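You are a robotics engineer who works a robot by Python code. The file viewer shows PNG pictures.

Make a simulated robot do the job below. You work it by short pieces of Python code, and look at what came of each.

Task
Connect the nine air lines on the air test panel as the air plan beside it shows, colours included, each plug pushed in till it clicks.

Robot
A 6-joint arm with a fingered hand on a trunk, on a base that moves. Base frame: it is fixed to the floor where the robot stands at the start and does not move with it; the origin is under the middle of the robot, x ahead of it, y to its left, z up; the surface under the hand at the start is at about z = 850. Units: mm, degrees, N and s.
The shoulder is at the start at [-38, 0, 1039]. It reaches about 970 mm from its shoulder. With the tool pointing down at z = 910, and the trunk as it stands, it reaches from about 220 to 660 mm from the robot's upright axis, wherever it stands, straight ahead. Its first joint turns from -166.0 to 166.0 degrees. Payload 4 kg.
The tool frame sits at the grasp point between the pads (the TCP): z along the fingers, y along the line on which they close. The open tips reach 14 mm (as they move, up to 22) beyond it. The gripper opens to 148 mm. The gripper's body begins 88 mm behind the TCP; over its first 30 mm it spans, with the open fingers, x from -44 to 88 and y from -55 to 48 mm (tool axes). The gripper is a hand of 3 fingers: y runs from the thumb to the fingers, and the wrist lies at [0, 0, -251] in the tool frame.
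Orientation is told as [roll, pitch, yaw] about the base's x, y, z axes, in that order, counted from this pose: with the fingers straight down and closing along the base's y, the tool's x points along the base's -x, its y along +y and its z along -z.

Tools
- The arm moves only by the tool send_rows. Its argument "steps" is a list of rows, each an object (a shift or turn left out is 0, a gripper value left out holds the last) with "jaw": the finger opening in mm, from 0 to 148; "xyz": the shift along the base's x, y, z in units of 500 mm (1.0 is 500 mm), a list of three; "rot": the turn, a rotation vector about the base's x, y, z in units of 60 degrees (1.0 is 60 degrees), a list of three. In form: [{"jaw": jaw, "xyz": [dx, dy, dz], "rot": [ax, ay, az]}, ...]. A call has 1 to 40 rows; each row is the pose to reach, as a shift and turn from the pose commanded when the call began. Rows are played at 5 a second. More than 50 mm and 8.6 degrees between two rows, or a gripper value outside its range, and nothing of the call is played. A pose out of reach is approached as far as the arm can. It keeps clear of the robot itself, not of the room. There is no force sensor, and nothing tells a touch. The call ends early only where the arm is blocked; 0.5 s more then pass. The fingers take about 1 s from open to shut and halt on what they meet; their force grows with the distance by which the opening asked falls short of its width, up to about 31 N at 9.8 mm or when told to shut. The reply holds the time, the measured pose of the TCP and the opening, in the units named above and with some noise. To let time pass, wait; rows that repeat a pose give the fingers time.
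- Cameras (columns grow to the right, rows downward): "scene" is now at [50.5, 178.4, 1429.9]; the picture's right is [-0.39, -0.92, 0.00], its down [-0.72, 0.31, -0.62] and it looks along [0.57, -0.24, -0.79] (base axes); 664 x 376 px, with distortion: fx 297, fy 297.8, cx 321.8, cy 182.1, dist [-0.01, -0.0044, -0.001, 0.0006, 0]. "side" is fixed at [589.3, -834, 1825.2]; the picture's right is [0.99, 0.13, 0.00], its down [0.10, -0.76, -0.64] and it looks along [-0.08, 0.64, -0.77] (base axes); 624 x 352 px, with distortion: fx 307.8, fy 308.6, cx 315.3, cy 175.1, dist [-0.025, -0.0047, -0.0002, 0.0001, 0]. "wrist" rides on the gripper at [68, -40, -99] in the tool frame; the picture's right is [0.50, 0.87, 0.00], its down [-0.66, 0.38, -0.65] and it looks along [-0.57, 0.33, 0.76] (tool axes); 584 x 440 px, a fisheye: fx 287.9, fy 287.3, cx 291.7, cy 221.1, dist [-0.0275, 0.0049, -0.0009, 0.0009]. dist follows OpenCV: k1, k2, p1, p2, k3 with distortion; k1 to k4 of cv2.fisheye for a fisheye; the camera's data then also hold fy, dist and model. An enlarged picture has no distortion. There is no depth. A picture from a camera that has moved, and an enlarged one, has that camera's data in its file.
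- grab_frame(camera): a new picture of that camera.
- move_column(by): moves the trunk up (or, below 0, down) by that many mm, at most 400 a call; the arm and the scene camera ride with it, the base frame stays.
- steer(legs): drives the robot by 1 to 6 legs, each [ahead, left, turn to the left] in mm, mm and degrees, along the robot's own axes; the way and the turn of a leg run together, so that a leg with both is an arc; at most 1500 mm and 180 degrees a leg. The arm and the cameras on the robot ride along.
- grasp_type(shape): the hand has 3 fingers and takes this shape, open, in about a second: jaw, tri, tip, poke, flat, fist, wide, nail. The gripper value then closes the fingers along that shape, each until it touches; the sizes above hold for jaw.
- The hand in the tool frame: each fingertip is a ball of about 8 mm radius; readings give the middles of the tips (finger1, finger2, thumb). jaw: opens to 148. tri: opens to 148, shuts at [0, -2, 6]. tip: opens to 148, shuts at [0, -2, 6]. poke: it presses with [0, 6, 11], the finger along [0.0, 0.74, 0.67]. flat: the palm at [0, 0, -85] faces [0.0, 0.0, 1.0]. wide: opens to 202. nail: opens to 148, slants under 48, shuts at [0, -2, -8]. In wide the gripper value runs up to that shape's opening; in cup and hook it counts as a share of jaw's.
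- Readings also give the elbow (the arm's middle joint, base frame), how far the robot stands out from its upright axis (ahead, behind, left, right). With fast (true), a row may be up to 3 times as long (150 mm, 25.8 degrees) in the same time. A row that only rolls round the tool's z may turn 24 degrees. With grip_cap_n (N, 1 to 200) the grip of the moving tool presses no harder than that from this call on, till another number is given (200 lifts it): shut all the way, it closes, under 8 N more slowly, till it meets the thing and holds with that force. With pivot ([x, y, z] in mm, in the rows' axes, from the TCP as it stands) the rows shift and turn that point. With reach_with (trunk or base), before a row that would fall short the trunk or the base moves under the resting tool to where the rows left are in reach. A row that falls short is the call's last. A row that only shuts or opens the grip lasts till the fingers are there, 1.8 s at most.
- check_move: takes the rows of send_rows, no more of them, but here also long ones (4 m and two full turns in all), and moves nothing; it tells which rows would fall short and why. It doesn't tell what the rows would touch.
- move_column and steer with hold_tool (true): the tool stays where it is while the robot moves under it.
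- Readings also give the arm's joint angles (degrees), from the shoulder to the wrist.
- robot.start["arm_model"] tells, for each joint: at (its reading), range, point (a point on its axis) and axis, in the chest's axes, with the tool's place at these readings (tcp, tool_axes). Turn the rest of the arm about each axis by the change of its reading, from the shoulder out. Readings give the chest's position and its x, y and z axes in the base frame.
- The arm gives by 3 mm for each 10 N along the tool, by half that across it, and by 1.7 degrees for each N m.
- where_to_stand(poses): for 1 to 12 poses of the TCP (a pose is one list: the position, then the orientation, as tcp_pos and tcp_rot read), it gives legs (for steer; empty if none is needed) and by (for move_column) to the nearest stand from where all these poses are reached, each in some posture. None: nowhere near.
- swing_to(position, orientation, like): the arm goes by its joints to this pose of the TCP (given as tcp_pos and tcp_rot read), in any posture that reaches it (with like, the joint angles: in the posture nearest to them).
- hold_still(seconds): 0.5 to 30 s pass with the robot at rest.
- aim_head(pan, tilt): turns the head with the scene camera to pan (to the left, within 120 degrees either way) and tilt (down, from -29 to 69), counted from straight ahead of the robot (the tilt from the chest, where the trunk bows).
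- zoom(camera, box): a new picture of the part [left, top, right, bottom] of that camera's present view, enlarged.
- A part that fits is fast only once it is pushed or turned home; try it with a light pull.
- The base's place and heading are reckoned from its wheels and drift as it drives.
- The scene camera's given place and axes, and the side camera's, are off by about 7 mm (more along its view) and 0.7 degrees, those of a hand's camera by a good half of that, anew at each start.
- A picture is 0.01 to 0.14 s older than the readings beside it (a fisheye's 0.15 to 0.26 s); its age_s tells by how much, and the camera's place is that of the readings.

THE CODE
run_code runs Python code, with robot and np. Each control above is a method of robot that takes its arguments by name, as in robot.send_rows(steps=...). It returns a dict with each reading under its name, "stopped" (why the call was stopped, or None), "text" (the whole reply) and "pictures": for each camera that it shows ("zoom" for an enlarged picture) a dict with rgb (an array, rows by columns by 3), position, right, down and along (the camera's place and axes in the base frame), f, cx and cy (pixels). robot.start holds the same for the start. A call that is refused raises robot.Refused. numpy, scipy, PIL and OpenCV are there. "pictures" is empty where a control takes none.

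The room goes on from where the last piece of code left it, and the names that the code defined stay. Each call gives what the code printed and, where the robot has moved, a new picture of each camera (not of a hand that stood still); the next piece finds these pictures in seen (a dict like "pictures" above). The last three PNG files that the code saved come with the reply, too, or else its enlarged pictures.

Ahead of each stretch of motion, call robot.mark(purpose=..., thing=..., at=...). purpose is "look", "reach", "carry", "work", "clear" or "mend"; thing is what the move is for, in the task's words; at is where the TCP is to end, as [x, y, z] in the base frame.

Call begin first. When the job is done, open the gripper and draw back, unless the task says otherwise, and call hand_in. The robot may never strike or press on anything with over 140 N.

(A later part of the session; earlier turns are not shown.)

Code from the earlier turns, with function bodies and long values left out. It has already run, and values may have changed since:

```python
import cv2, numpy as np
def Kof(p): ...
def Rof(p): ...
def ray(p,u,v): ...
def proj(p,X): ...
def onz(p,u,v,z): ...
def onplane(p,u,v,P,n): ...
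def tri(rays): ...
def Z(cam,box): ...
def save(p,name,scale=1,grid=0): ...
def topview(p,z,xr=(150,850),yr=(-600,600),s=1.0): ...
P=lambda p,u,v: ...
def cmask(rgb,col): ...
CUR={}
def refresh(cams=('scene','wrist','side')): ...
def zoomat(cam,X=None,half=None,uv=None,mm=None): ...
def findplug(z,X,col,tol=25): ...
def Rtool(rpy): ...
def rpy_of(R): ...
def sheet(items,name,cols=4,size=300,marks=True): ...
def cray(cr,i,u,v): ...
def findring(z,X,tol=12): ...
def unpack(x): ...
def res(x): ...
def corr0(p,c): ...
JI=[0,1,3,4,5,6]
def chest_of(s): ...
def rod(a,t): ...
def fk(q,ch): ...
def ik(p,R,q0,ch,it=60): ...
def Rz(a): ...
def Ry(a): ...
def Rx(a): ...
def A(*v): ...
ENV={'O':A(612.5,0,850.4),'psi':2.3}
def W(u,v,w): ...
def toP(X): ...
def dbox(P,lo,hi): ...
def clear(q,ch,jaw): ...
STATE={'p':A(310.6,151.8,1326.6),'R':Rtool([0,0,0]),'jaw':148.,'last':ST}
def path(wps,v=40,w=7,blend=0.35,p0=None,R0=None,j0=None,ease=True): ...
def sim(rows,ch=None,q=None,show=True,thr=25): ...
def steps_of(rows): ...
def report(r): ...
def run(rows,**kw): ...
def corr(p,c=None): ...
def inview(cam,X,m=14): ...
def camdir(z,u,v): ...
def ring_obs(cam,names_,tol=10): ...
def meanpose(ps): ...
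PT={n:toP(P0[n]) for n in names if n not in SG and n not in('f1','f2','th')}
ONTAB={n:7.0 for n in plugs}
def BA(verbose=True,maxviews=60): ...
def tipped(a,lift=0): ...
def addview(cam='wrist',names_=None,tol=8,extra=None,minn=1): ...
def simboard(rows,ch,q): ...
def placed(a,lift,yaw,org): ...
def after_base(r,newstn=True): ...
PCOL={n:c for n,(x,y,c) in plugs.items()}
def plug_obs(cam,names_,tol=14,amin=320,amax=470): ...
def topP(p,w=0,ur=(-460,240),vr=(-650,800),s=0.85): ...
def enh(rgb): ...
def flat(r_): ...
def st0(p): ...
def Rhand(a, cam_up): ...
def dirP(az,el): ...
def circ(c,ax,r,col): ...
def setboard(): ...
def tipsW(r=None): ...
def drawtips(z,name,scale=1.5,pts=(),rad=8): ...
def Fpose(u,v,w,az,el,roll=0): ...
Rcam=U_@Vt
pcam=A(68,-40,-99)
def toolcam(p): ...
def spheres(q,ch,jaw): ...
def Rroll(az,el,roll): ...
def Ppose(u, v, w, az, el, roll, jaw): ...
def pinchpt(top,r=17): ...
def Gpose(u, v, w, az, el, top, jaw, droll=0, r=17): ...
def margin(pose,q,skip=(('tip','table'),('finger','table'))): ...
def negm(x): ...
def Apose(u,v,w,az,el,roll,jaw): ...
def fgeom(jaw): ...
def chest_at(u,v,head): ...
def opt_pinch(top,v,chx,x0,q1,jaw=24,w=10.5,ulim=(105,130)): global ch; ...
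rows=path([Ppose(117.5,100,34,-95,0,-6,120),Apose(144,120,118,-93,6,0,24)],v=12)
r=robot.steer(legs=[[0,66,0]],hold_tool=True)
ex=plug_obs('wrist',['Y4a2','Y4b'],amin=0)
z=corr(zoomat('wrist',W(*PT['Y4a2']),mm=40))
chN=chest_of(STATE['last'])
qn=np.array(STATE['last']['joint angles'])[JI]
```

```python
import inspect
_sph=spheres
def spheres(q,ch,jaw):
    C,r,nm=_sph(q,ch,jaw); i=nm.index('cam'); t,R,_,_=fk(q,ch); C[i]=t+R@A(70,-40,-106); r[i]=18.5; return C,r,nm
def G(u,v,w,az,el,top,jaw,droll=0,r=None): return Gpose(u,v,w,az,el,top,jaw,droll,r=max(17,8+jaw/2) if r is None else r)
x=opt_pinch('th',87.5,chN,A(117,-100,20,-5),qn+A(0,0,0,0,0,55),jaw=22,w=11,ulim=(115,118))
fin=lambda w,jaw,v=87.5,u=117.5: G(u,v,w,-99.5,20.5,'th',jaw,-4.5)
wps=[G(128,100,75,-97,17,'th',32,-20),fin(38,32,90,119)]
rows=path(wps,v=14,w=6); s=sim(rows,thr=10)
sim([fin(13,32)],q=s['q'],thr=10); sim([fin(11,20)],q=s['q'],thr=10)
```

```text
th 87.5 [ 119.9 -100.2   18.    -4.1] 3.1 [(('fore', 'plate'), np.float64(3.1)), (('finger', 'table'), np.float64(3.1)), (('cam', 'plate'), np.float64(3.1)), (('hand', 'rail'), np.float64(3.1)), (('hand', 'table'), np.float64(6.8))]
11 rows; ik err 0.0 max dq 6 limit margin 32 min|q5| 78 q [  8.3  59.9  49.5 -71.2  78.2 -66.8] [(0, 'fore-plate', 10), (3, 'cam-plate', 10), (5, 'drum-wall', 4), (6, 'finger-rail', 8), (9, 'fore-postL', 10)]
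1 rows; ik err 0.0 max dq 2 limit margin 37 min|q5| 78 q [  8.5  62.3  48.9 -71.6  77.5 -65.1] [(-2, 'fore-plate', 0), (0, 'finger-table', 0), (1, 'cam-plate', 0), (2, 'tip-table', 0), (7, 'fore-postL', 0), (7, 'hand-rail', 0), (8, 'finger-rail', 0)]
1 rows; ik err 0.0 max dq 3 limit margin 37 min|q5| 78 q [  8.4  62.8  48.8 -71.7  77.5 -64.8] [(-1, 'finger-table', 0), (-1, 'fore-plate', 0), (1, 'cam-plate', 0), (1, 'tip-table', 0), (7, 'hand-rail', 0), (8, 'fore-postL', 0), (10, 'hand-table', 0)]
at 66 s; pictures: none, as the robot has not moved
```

```python
fin=lambda w,jaw,v=88,u=118.5: G(u,v,w,-99.8,18,'th',jaw,-4.2)
wps=[G(127,102,75,-97,15,'th',32,-22),fin(36,32,92,119.5)]
rows=path(wps,v=12,w=5); s=sim(rows,thr=10)
sim([fin(14,32)],q=s['q'],thr=10); sim([fin(11.5,20)],q=s['q'],thr=10)
robot.mark(purpose='reach',thing='yellow air line behind the panel',at=fin(11.5,20)[0].tolist())
r=run(rows); print(r['fingertips'],[toP(t) for t in tipsW()])
refresh(); z=corr(zoomat('wrist',uv=(300,235),half=80)); drawtips(z,'a.png',scale=1.4,pts=[W(*PT['Y4a2'])]); save(Z('side',[350,90,420,170]),'c.png',1.5)
```

```text
13 rows; ik err 0.0 max dq 5 limit margin 32 min|q5| 80 q [  7.8  61.5  48.4 -73.2  80.  -65.4] [(4, 'cam-plate', 12), (6, 'drum-wall', 5), (6, 'finger-rail', 11), (6, 'fore-plate', 12)]
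1 rows; ik err 0.0 max dq 2 limit margin 36 min|q5| 79 q [  8.1  63.8  47.3 -73.5  79.4 -64.3] [(1, 'finger-table', 0), (3, 'cam-plate', 0), (3, 'fore-plate', 0), (3, 'tip-table', 0), (5, 'hand-rail', 0), (7, 'finger-rail', 0), (9, 'drum-wall', 0)]
1 rows; ik err 0.0 max dq 3 limit margin 36 min|q5| 79 q [  8.   64.4  47.1 -73.6  79.4 -63.9] [(-2, 'finger-table', 0), (1, 'tip-table', 0), (3, 'cam-plate', 0), (3, 'fore-plate', 0), (4, 'hand-rail', 0), (6, 'hand-table', 0), (9, 'drum-wall', 0)]
t 68.8 stopped None tcp [731.1, 100.5, 903.2] [-71.9, 4.0, -6.1] err [ 3.3 -0.   2.4] [ 0.1  0.  -0.2] open 29.4
[[19.9, 11.6, 6.0], [-19.7, 12.3, 6.0], [0.3, -23.5, 6.7]] [array([103.2,  94.7,  40.2]), array([142.3,  89. ,  36.8]), array([123.1,  80. ,  71.9])]
at 69 s; pictures: scene, wrist, side, a.png, c.png
```

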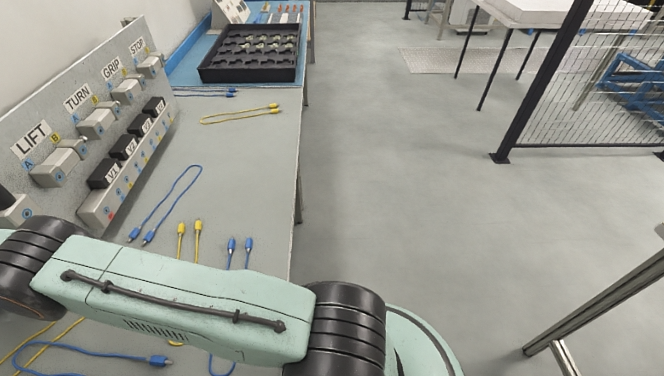

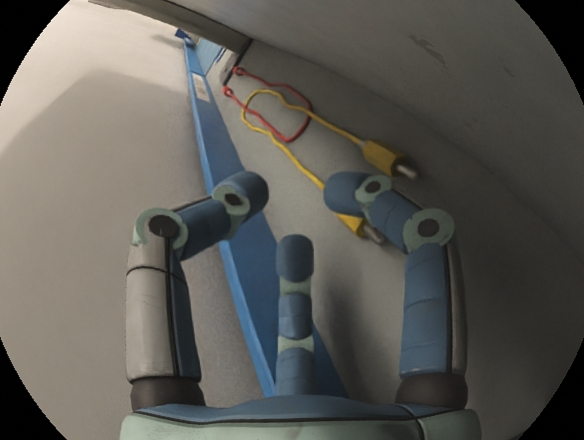

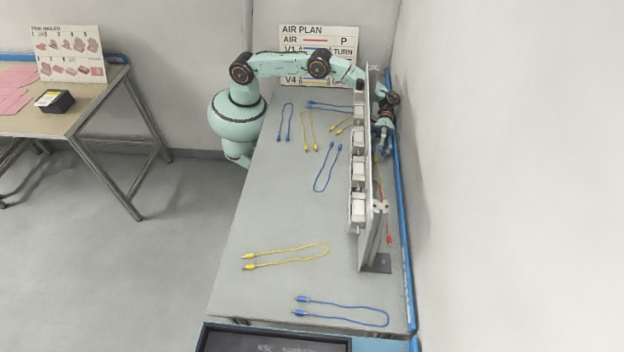

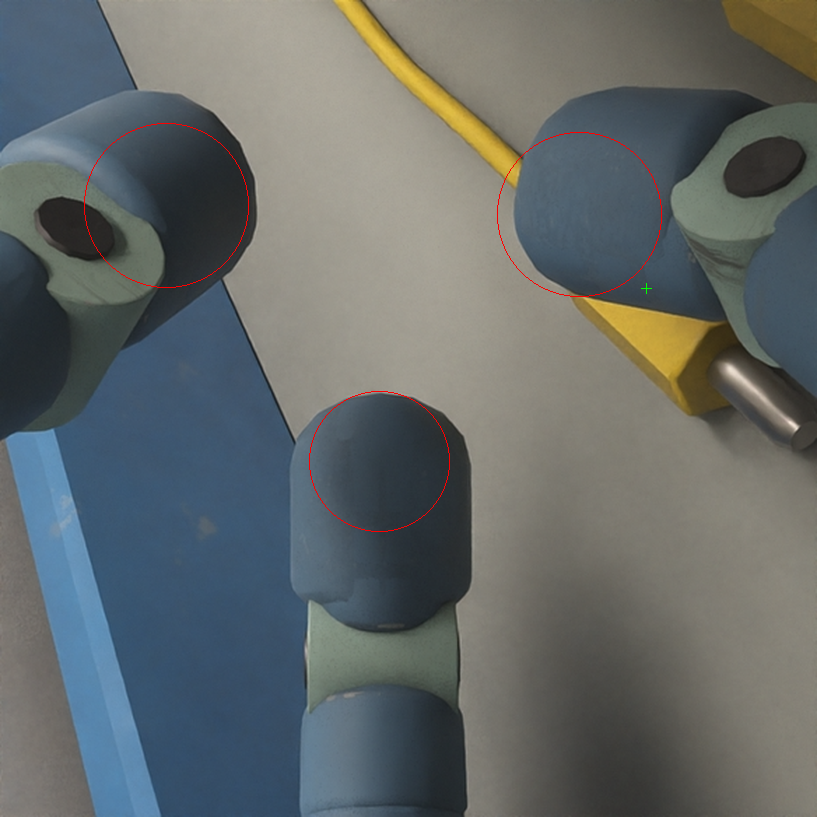

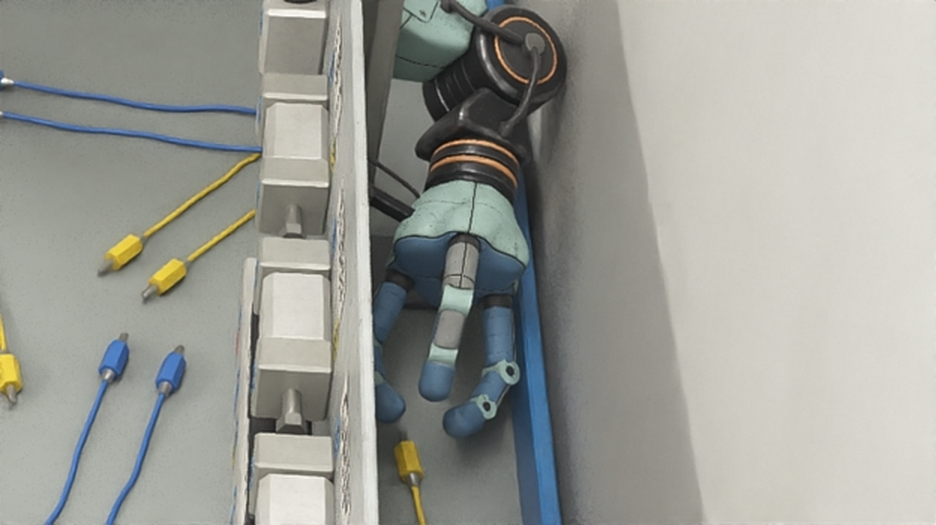

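```python
def tcp_from_cam():
    p=CUR['wrist']; R=Rof(p)@Rcam.T; return p['position']-R@pcam,R
t_,R_=tcp_from_cam(); print('cam-tcp err',t_-STATE['p'])
rows=path([fin(24,35,89,116.5),fin(14.5,33,88,116.5)],v=5); sim(rows,thr=6)
r=run(rows); print(r['fingertips'],[toP(t) for t in tipsW()])
refresh(); z=corr(zoomat('wrist',uv=(300,235),half=80)); drawtips(z,'a.png',scale=1.4,pts=[W(*PT['Y4a2'])]); save(Z('side',[360,125,400,170]),'c.png',1.5)
```

```text
cam-tcp err [0.9 0.7 2.5]
6 rows; ik err 0.0 max dq 1 limit margin 35 min|q5| 79 q [  8.1  63.2  48.5 -73.7  79.2 -63.7] [(1, 'cam-plate', 4), (1, 'finger-table', 5), (2, 'fore-plate', 5), (4, 'tip-table', 5)]
t 70.2 stopped None tcp [726.8, 97.6, 880.7] [-71.9, 4.1, -6.0] err [1.9 1.3 1.2] [ 0.1  0.1 -0.1] open 32.9
[[22.0, 13.4, 6.7], [-20.0, 13.6, 6.2], [0.8, -25.6, 6.2]] [array([96.5, 92.2, 16. ]), array([138.1,  86.5,  12.9]), array([118.4,  77.2,  51.6])]
at 70 s; pictures: scene, wrist, side, a.png, c.png
```

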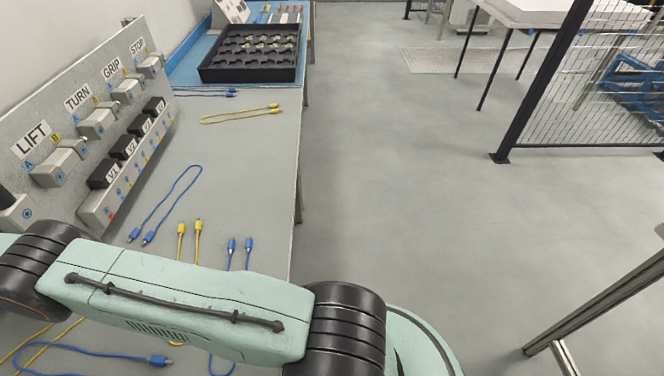

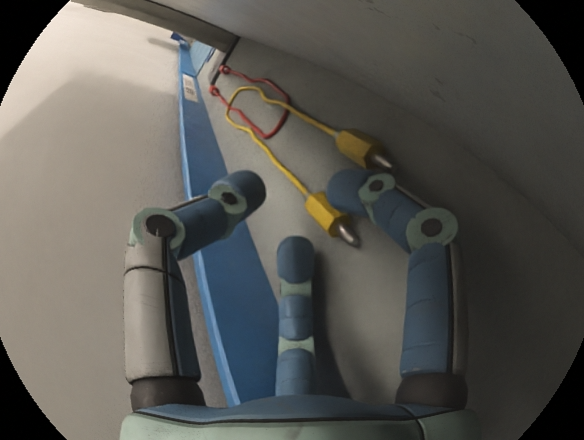

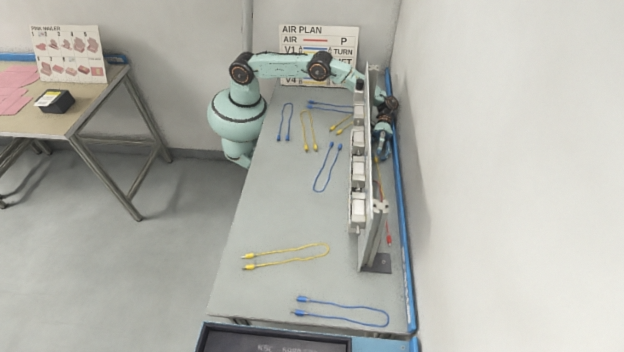

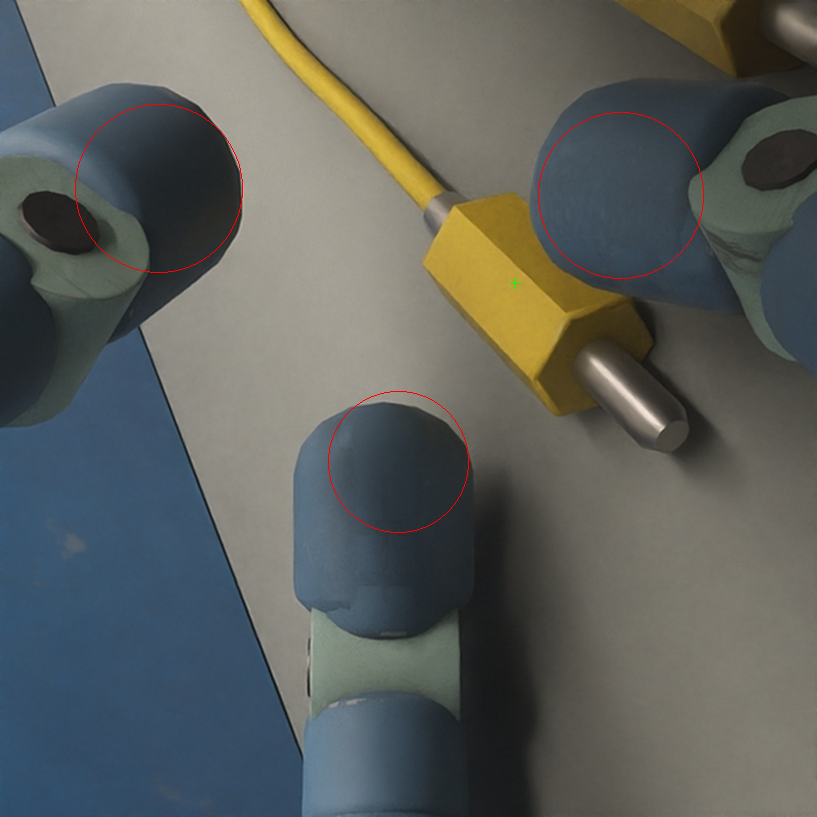

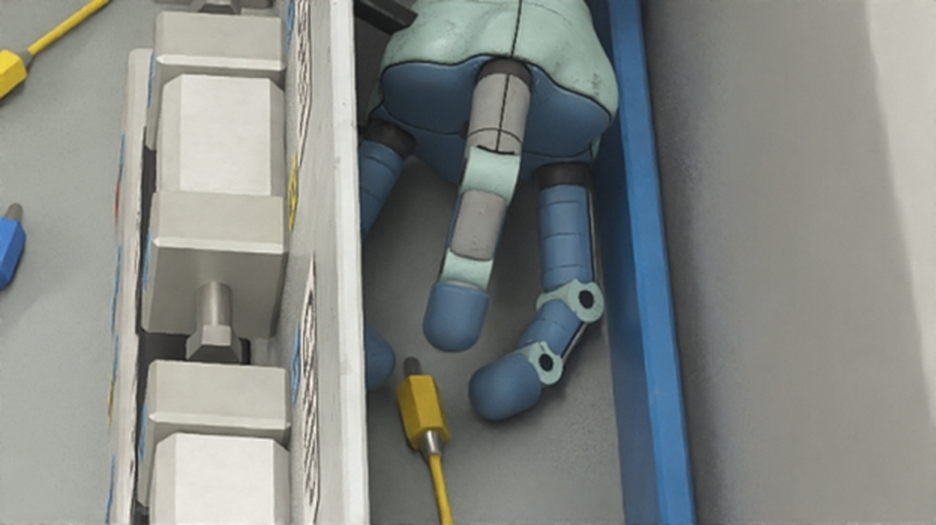

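```python
rows=[fin(13,28,86,116.5),fin(11.5,22,85,116.5),G(116.5,85,10.5,-99.8,18,'th',16,-4.2),G(116.5,85,10.5,-99.8,18,'th',10,-4.2)]; sim(rows,thr=4)
r=run(rows,grip_cap_n=18); print(r['fingertips'],[toP(t) for t in tipsW()])
refresh(); z=corr(zoomat('wrist',uv=(300,235),half=80)); drawtips(z,'a.png',scale=1.2)
```

```text
4 rows; ik err 0.0 max dq 1 limit margin 36 min|q5| 79 q [  8.3  64.1  47.8 -73.7  79.  -63.5] [(-2, 'finger-table', 2), (0, 'fore-plate', 1), (1, 'cam-plate', 2), (1, 'tip-table', 2)]
t 72.5 stopped None tcp [726.7, 95.6, 873.9] [-71.9, 4.1, -6.0] err [1.7 1.1 1.9] [ 0.1  0.1 -0.1] open 11.0
[[7.1, 3.6, 3.8], [-8.2, 2.7, 4.4], [-0.6, -11.0, 3.7]] [array([111.7,  87.6,  18.3]), array([126.7,  84.5,  17.9]), array([119.7,  81.9,  31.6])]
at 72 s; pictures: scene, wrist, side, a.png
```

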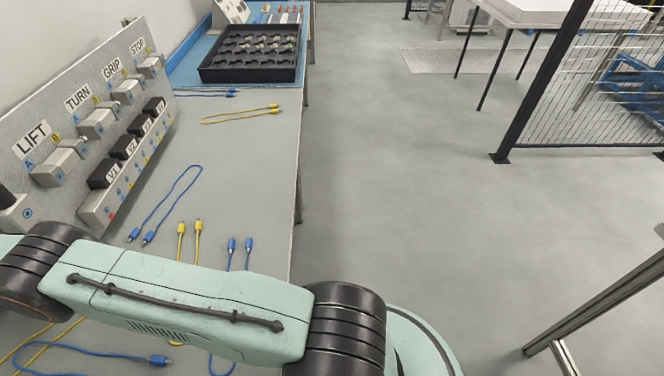

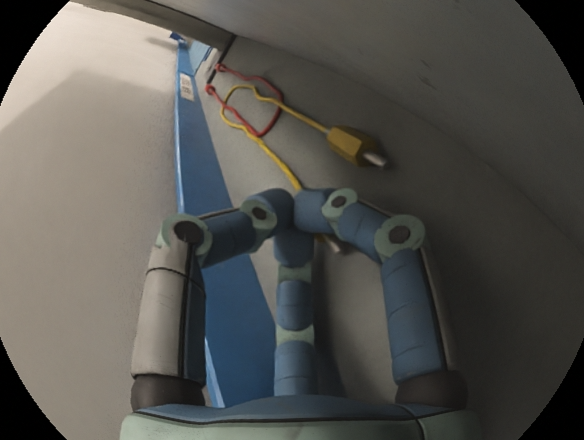

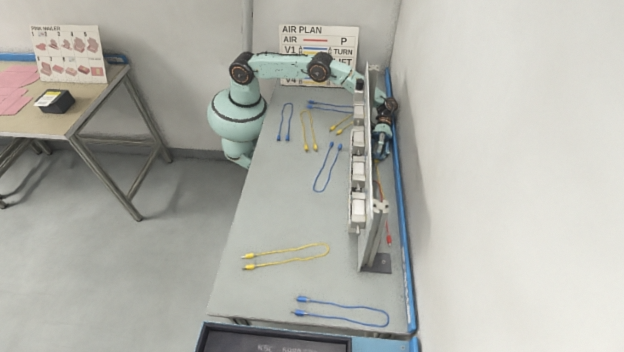

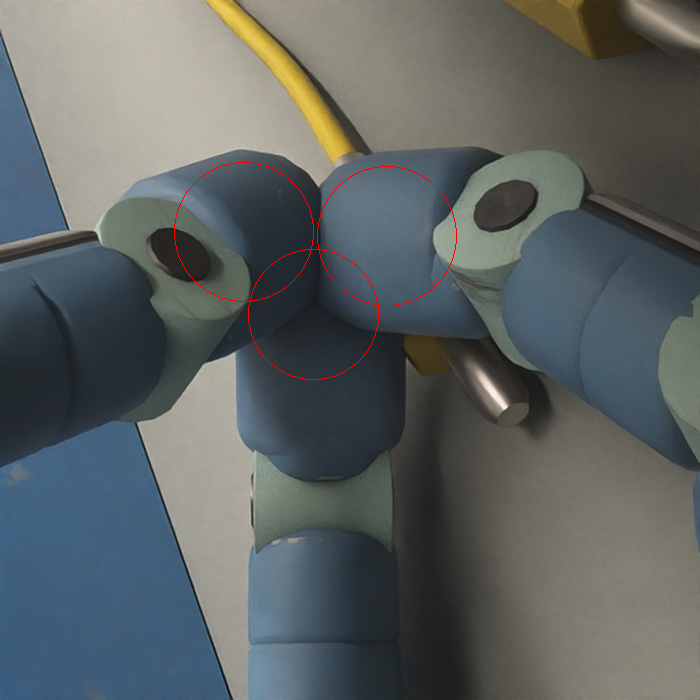

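```python
robot.mark(purpose='mend',thing='yellow air line behind the panel',at=G(117,85.5,7,-99.8,18.5,'th',14,-3.5)[0].tolist())
g=lambda w,jaw: G(117,85.5,w,-99.8,18.5,'th',jaw,-3.5,r=17)
rows=[g(10.5,18),g(10.5,25),g(10,27),g(9,27),g(8.5,27)]; sim(rows,thr=4)
r=run(rows,grip_cap_n=8); print(r['fingertips'],[toP(t) for t in tipsW()])
refresh(); z=corr(zoomat('wrist',uv=(300,235),half=80)); drawtips(z,'a.png',scale=1.2); save(Z('side',[360,125,400,170]),'c.png',1.5)
```

```text
5 rows; ik err 0.0 max dq 1 limit margin 36 min|q5| 79 q [  8.2  64.3  47.3 -73.2  78.9 -63.3] [(-6, 'finger-table', 4), (-4, 'tip-table', 4), (0, 'fore-plate', 2), (1, 'cam-plate', 3), (3, 'hand-table', 4), (4, 'hand-rail', 4)]
t 74.2 stopped None tcp [726.8, 96.2, 872.4] [-71.3, 3.1, -5.9] err [1.5 1.3 2.4] [ 0.1 -0.2  0.2] open 26.9
[[19.3, 10.3, 6.0], [-18.0, 7.7, 5.3], [0.5, -21.2, 6.0]] [array([99.5, 90.1, 10.2]), array([136.5,  84.5,  10.9]), array([118.2,  77.2,  39. ])]
at 74 s; pictures: scene, wrist, side, a.png, c.png
```

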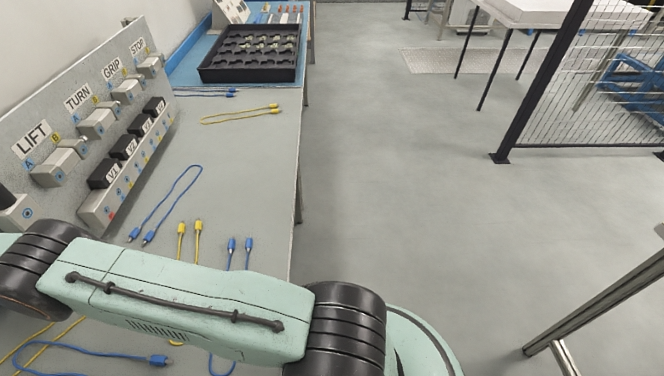

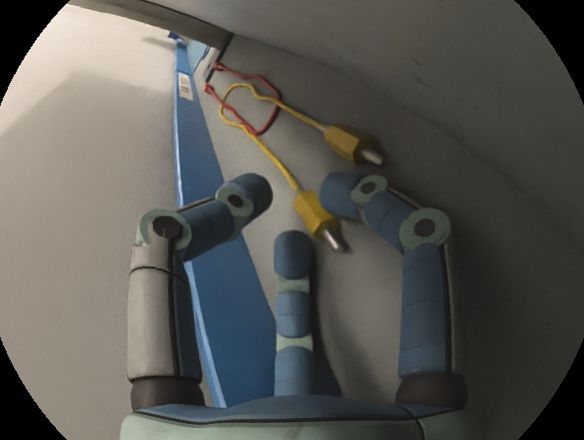

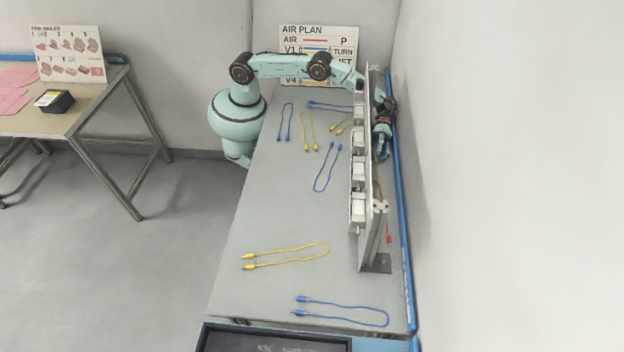

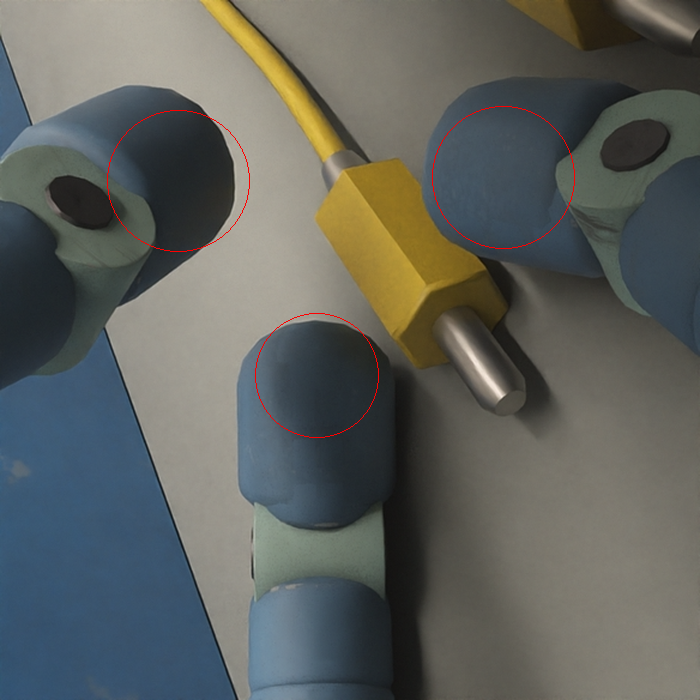

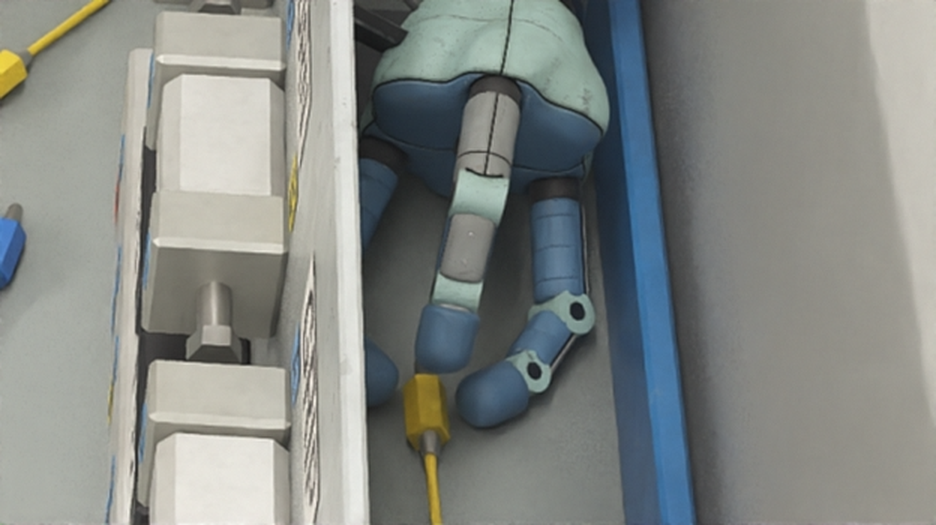

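```python
g=lambda w,jaw: G(117,85.5,w,-99.8,18.5,'th',jaw,-3.0,r=17)
rows=[g(7.5,23),g(6.3,19),g(5.5,15),g(5.5,12)]; sim(rows,thr=3)
r=run(rows,grip_cap_n=8); print(r['fingertips'],[toP(t) for t in tipsW()])
refresh(); z=corr(zoomat('wrist',uv=(300,235),half=80)); drawtips(z,'a.png',scale=1.2); save(Z('side',[360,125,400,170]),'c.png',1.5)
```

```text
4 rows; ik err 0.0 max dq 1 limit margin 36 min|q5| 79 q [  8.2  64.5  47.3 -73.2  78.8 -62.6] [(-6, 'finger-table', 1), (-4, 'tip-table', 1), (0, 'cam-plate', 0), (0, 'fore-plate', 0), (0, 'hand-table', 2), (3, 'hand-rail', 2)]
t 76.4 stopped None tcp [727.1, 96.4, 868.9] [-71.7, 2.7, -6.1] err [1.9 1.5 1.9] [-0.2 -0.1  0.2] open 13.5
[[10.0, 2.6, 3.0], [-11.8, 0.2, 2.9], [-0.2, -8.3, 2.8]] [array([109.5,  89.3,  14.4]), array([131.1,  85.3,  15.7]), array([119.6,  84.5,  24.3])]
at 76 s; pictures: scene, wrist, side, a.png, c.png
```

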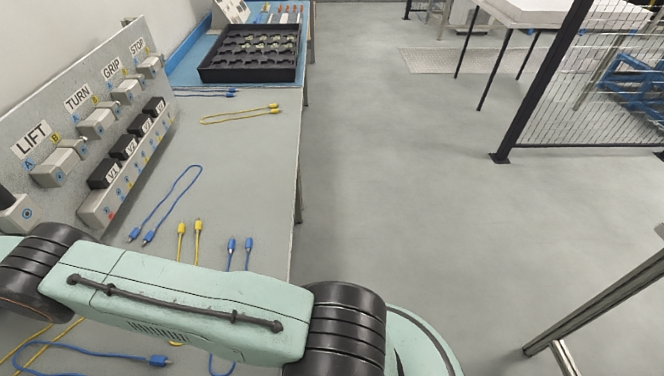

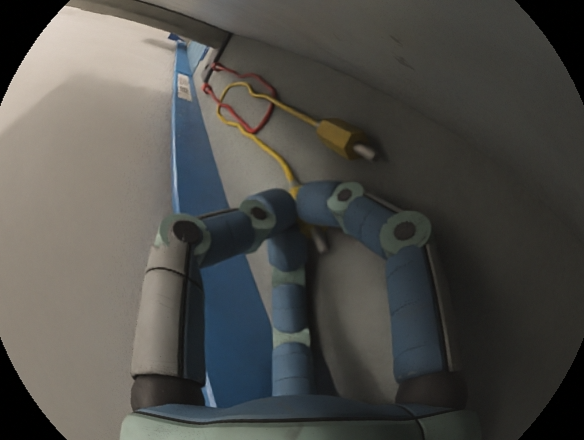

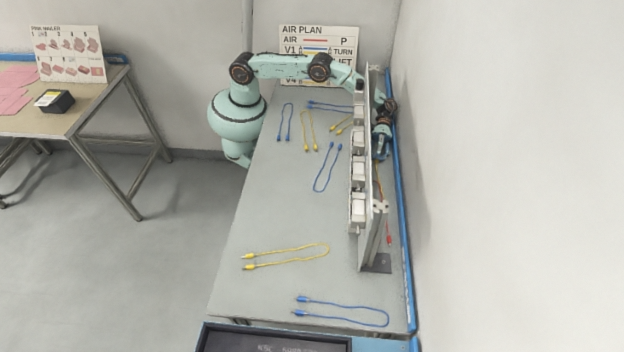

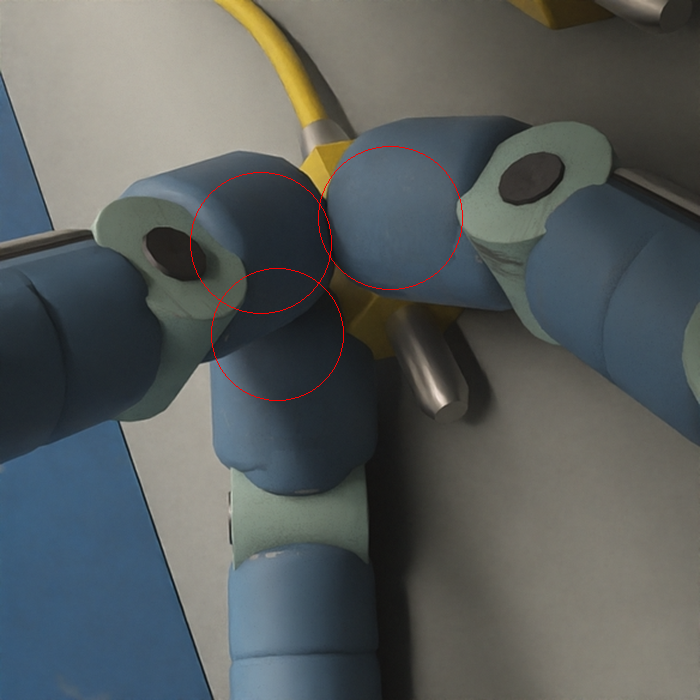

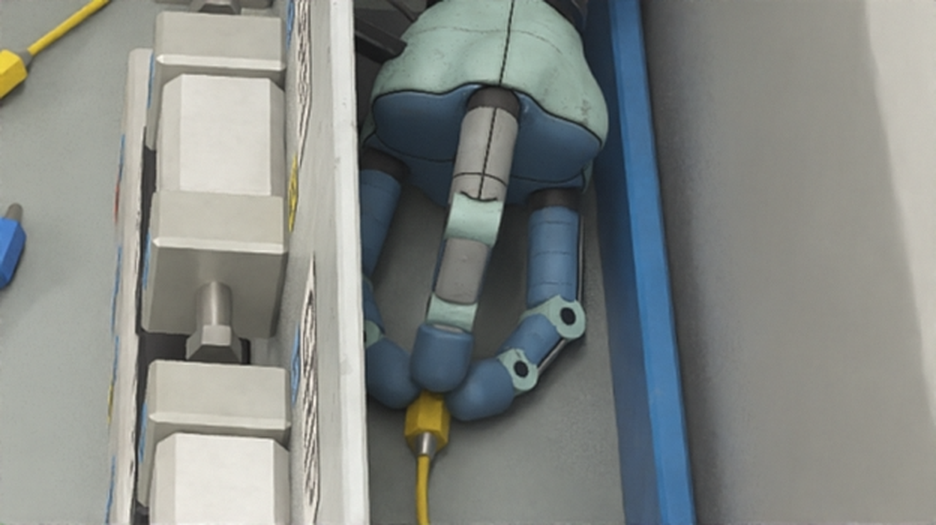

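```python
robot.mark(purpose='work',thing='yellow air line behind the panel',at=G(118,110,6,-99.5,20,'th',12,-3)[0].tolist())
rows=path([G(118,108,6.2,-99.5,20,'th',12,-3.0,r=17)],v=5); sim(rows,thr=4)
r=run(rows); print(r['fingertips'],[toP(t) for t in tipsW()])
refresh(); z=corr(zoomat('wrist',uv=(300,235),half=80)); drawtips(z,'a.png',scale=1.2); save(Z('side',[360,125,400,170]),'c.png',1.5)
```

```text
6 rows; ik err 0.0 max dq 1 limit margin 36 min|q5| 79 q [  6.5  62.8  49.7 -71.7  79.1 -61.7] [(-5, 'finger-table', 0), (-3, 'tip-table', 0), (0, 'cam-plate', 0), (0, 'hand-table', 0), (2, 'fore-plate', 0), (3, 'hand-rail', 0)]
t 78.1 stopped None tcp [726.2, 115.8, 871.5] [-70.2, 2.6, -6.3] err [ 1.  -1.4  3.7] [-0.2 -0.2 -0.4] open 12.1
[[13.3, 9.5, 6.9], [-12.6, 6.8, 6.4], [1.1, -13.7, 6.1]] [array([105.7, 108.1,   9.3]), array([131.3, 103.6,  10.8]), array([117.6,  99. ,  30.8])]
at 78 s; pictures: scene, wrist, side, a.png, c.png
```

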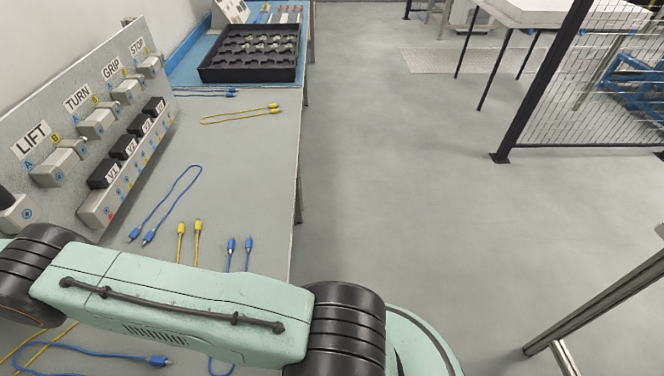

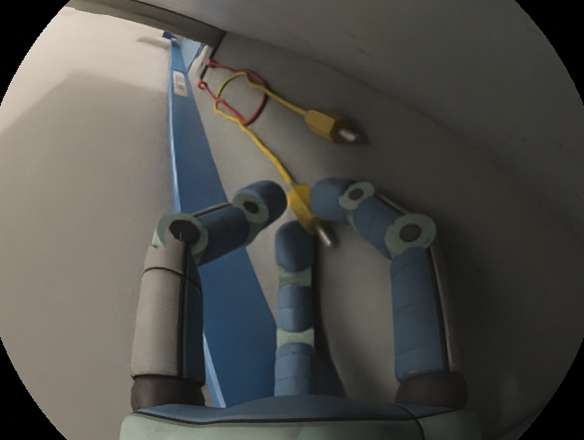

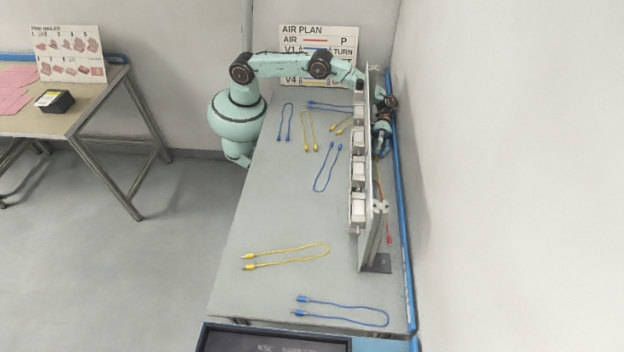

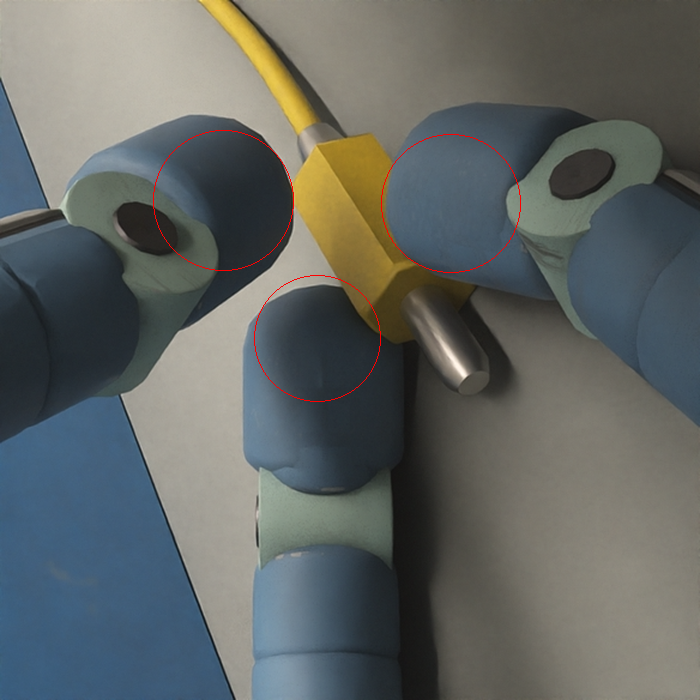

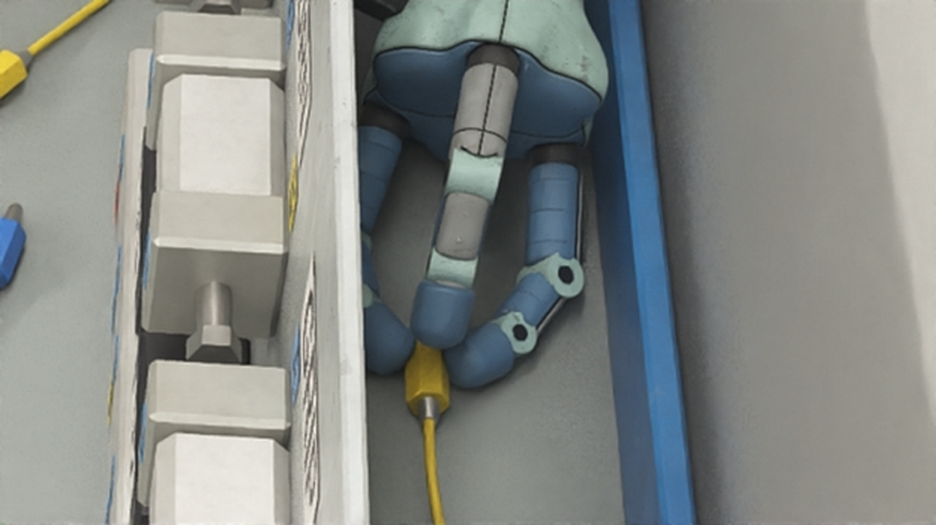

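```python
robot.mark(purpose='carry',thing='yellow air line behind the panel',at=W(125,122,35).tolist())
rows=[G(118,108,7,-99.5,20,'th',9,-3.0,r=17),G(118.5,110,10,-99.5,20,'th',8,-3.0,r=17)]
rows+=path([G(124,122,36,-98.5,20,'th',8,-8,r=17)],v=7,p0=rows[-1][0],R0=rows[-1][1],j0=8); sim(rows,thr=4)
r=run(rows,grip_cap_n=10); print(r['fingertips'],[toP(t) for t in tipsW()])
refresh(); z=corr(zoomat('wrist',uv=(300,235),half=80)); drawtips(z,'a.png',scale=1.2); save(Z('side',[360,125,400,170]),'c.png',1.5)
```

```text
8 rows; ik err 0.0 max dq 1 limit margin 35 min|q5| 79 q [  5.4  59.6  51.3 -71.5  79.9 -68.2] [(-2, 'finger-table', 0), (0, 'cam-plate', 0), (0, 'tip-table', 0)]
t 80.1 stopped None tcp [731.7, 130.9, 897.5] [-69.6, 7.4, -3.0] err [ 0.5 -0.5 -0. ] [ 0.2 -0.1  0.2] open 12.1
[[10.6, 1.7, 4.4], [-12.1, 3.5, 5.3], [0.0, -5.4, 2.0]] [array([114.8, 121.6,  44.2]), array([136.9, 119.2,  39.3]), array([126.2, 120.2,  50.3])]
at 80 s; pictures: scene, wrist, side, a.png, c.png
```

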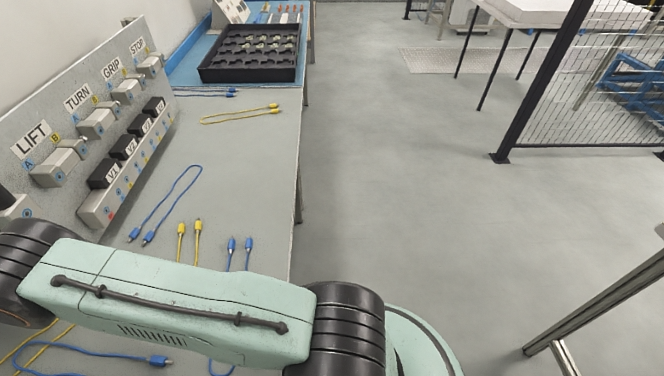

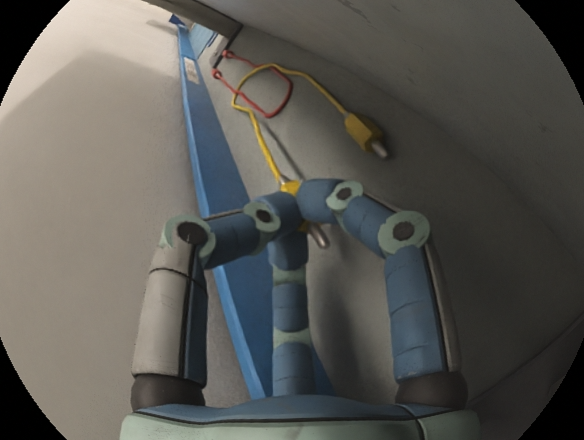

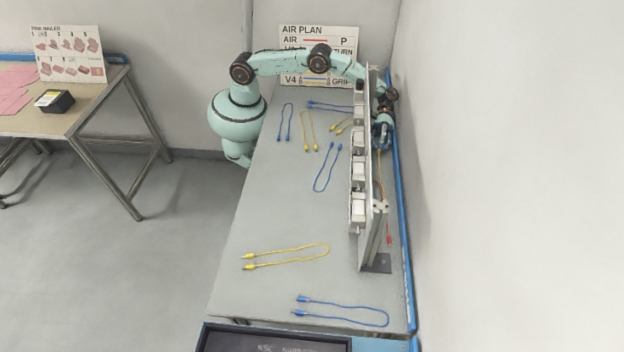

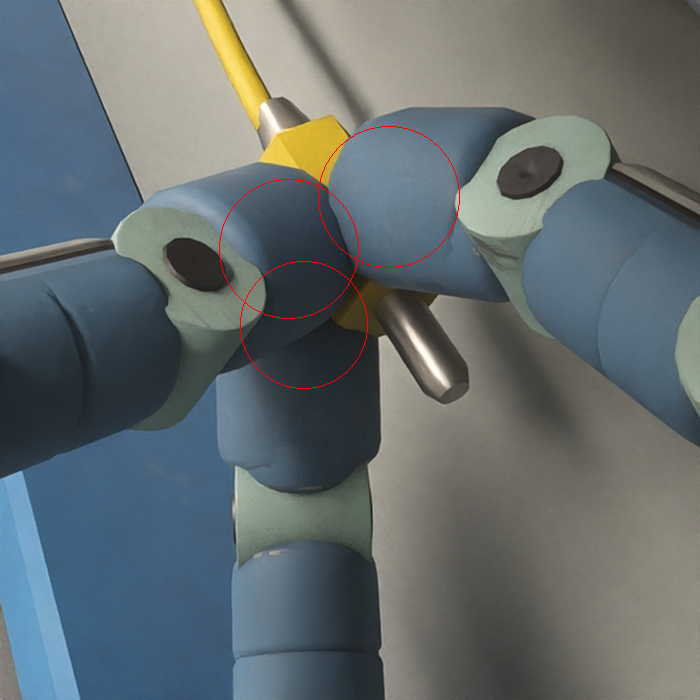

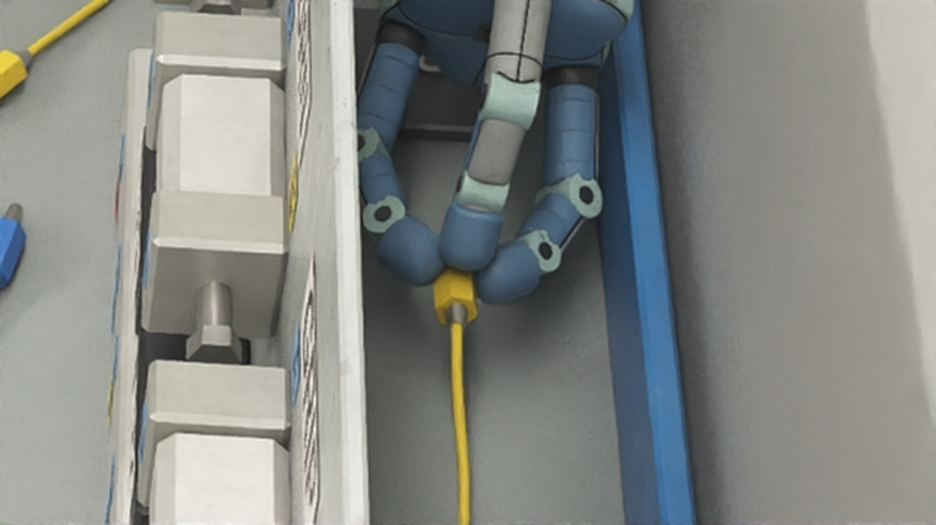

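```python
def Hp(u,v,w,az,el,roll,jaw=None): 
    R=Rroll(az,el,roll); return (W(u,v,w)-R@A(0,4,6),R,jaw)
wps=[Hp(136,130,56,-95,18,22),Hp(146,165,75,-91,16,0),Hp(147,330,80,-90,18,0),Hp(147,380,70,-88,28,0)]
rows=path(wps,v=16,w=6,blend=0.3); s=sim(rows,thr=14)
if not s['low'] or s['low'][0][0]>=4:
    robot.mark(purpose='carry',thing='yellow air line behind the panel',at=rows[-1][0].tolist())
    r=run(rows); print(r['fingertips'])
    refresh(); save(Z('side',[350,100,420,260]),'c.png',2); save(Z('wrist',[230,20,380,260]),'a.png',1.5)
```

```text
24 rows; ik err 0.0 max dq 6 limit margin 25 min|q5| 79 q [ -16.1   53.    55.2  -62.8   87.2 -119.3] [(8, 'drum-wall', 2), (10, 'hand-rail', 0), (11, 'finger-rail', 0), (12, 'cam-plate', 0), (13, 'hand-postL', 0), (14, 'hand-wall', 10)]
t 85.5 stopped None tcp [747.3, 394.8, 927.1] [-43.3, 49.9, 43.7] err [3.  2.6 1. ] [-0.  -0.   0.1] open 12.1
[[10.6, 1.7, 4.4], [-12.2, 1.5, 4.5], [0.0, -5.4, 2.0]]
at 86 s; pictures: scene, wrist, side, c.png, a.png
```

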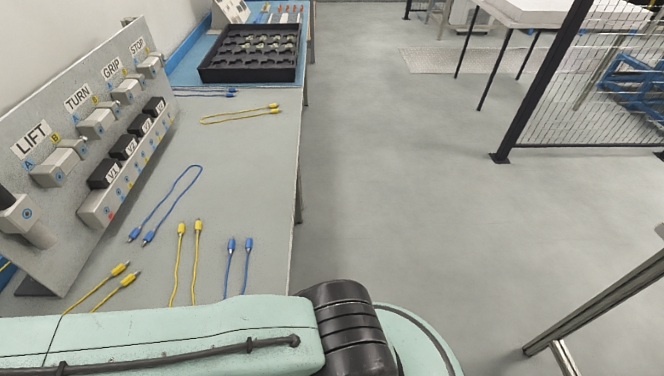

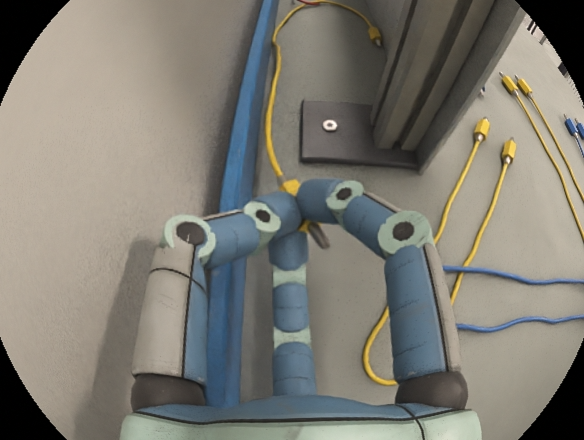

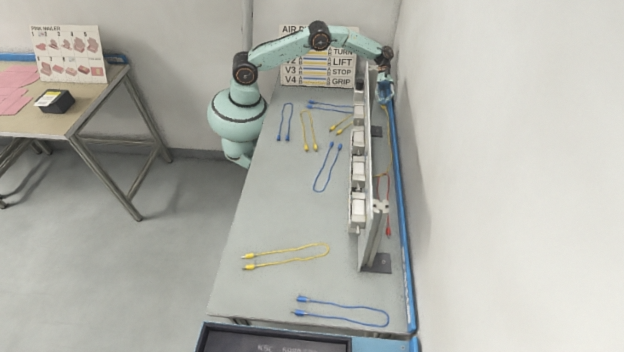

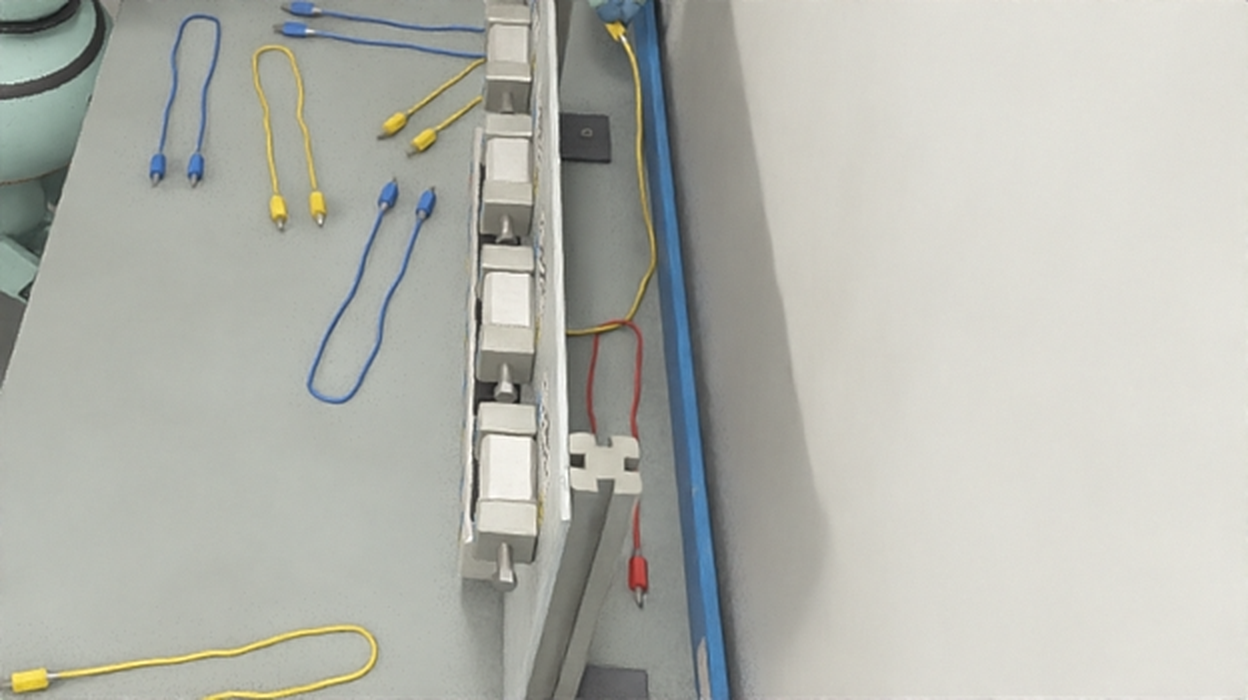

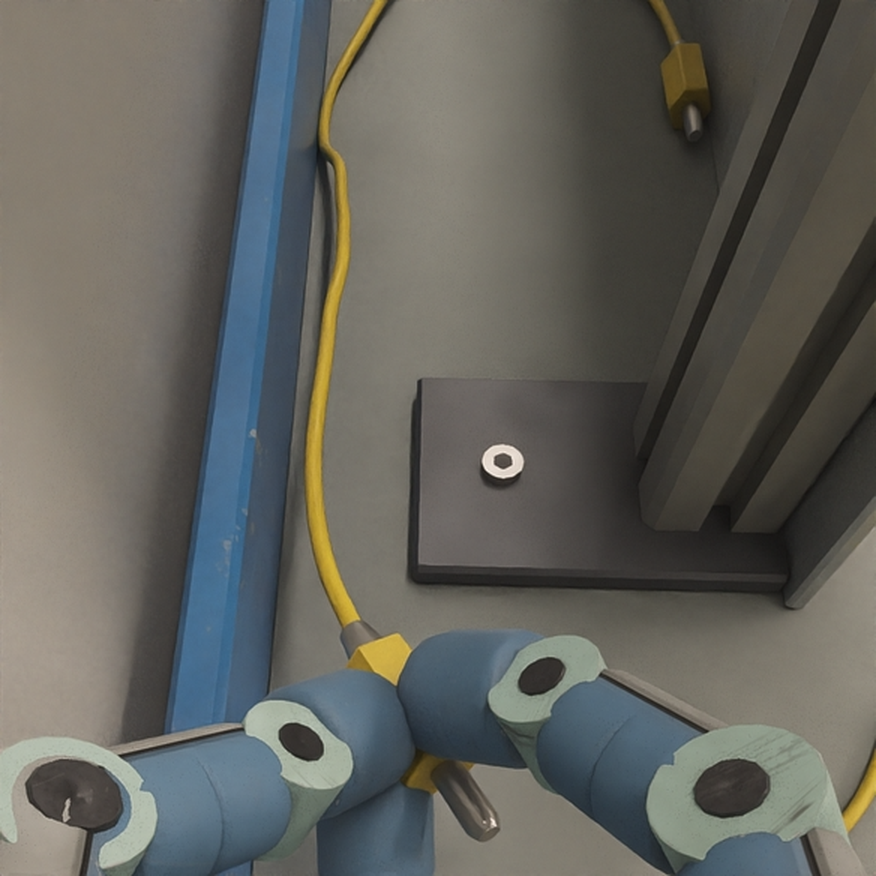

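```python
wps=[Hp(140,440,65,-84,42,0),Hp(135,510,65,-80,58,0)]
rows=path(wps,v=16,w=5); s=sim(rows,thr=20)
if not s['low'] or s['low'][0][0]>=8:
    robot.mark(purpose='carry',thing='yellow air line behind the panel',at=rows[-1][0].tolist())
    r=run(rows); print(r['fingertips'])
    refresh(); save(Z('side',[350,100,420,260]),'c.png',2)
```

```text
10 rows; ik err 0.0 max dq 3 limit margin 29 min|q5| 76 q [ -20.4   43.4   59.2  -36.6   75.8 -130.4] [(19, 'finger-wall', 0), (19, 'hand-wall', 0)]
t 87.9 stopped None tcp [727.2, 520.1, 925.2] [-17.5, 27.2, 68.3] err [0.8 1.  2.5] [ 0.1 -0.2  0. ] open 12.2
[[10.4, 2.4, 4.1], [-12.5, 2.0, 3.7], [0.0, -5.4, 2.0]]
at 88 s; pictures: scene, wrist, side, c.png
```

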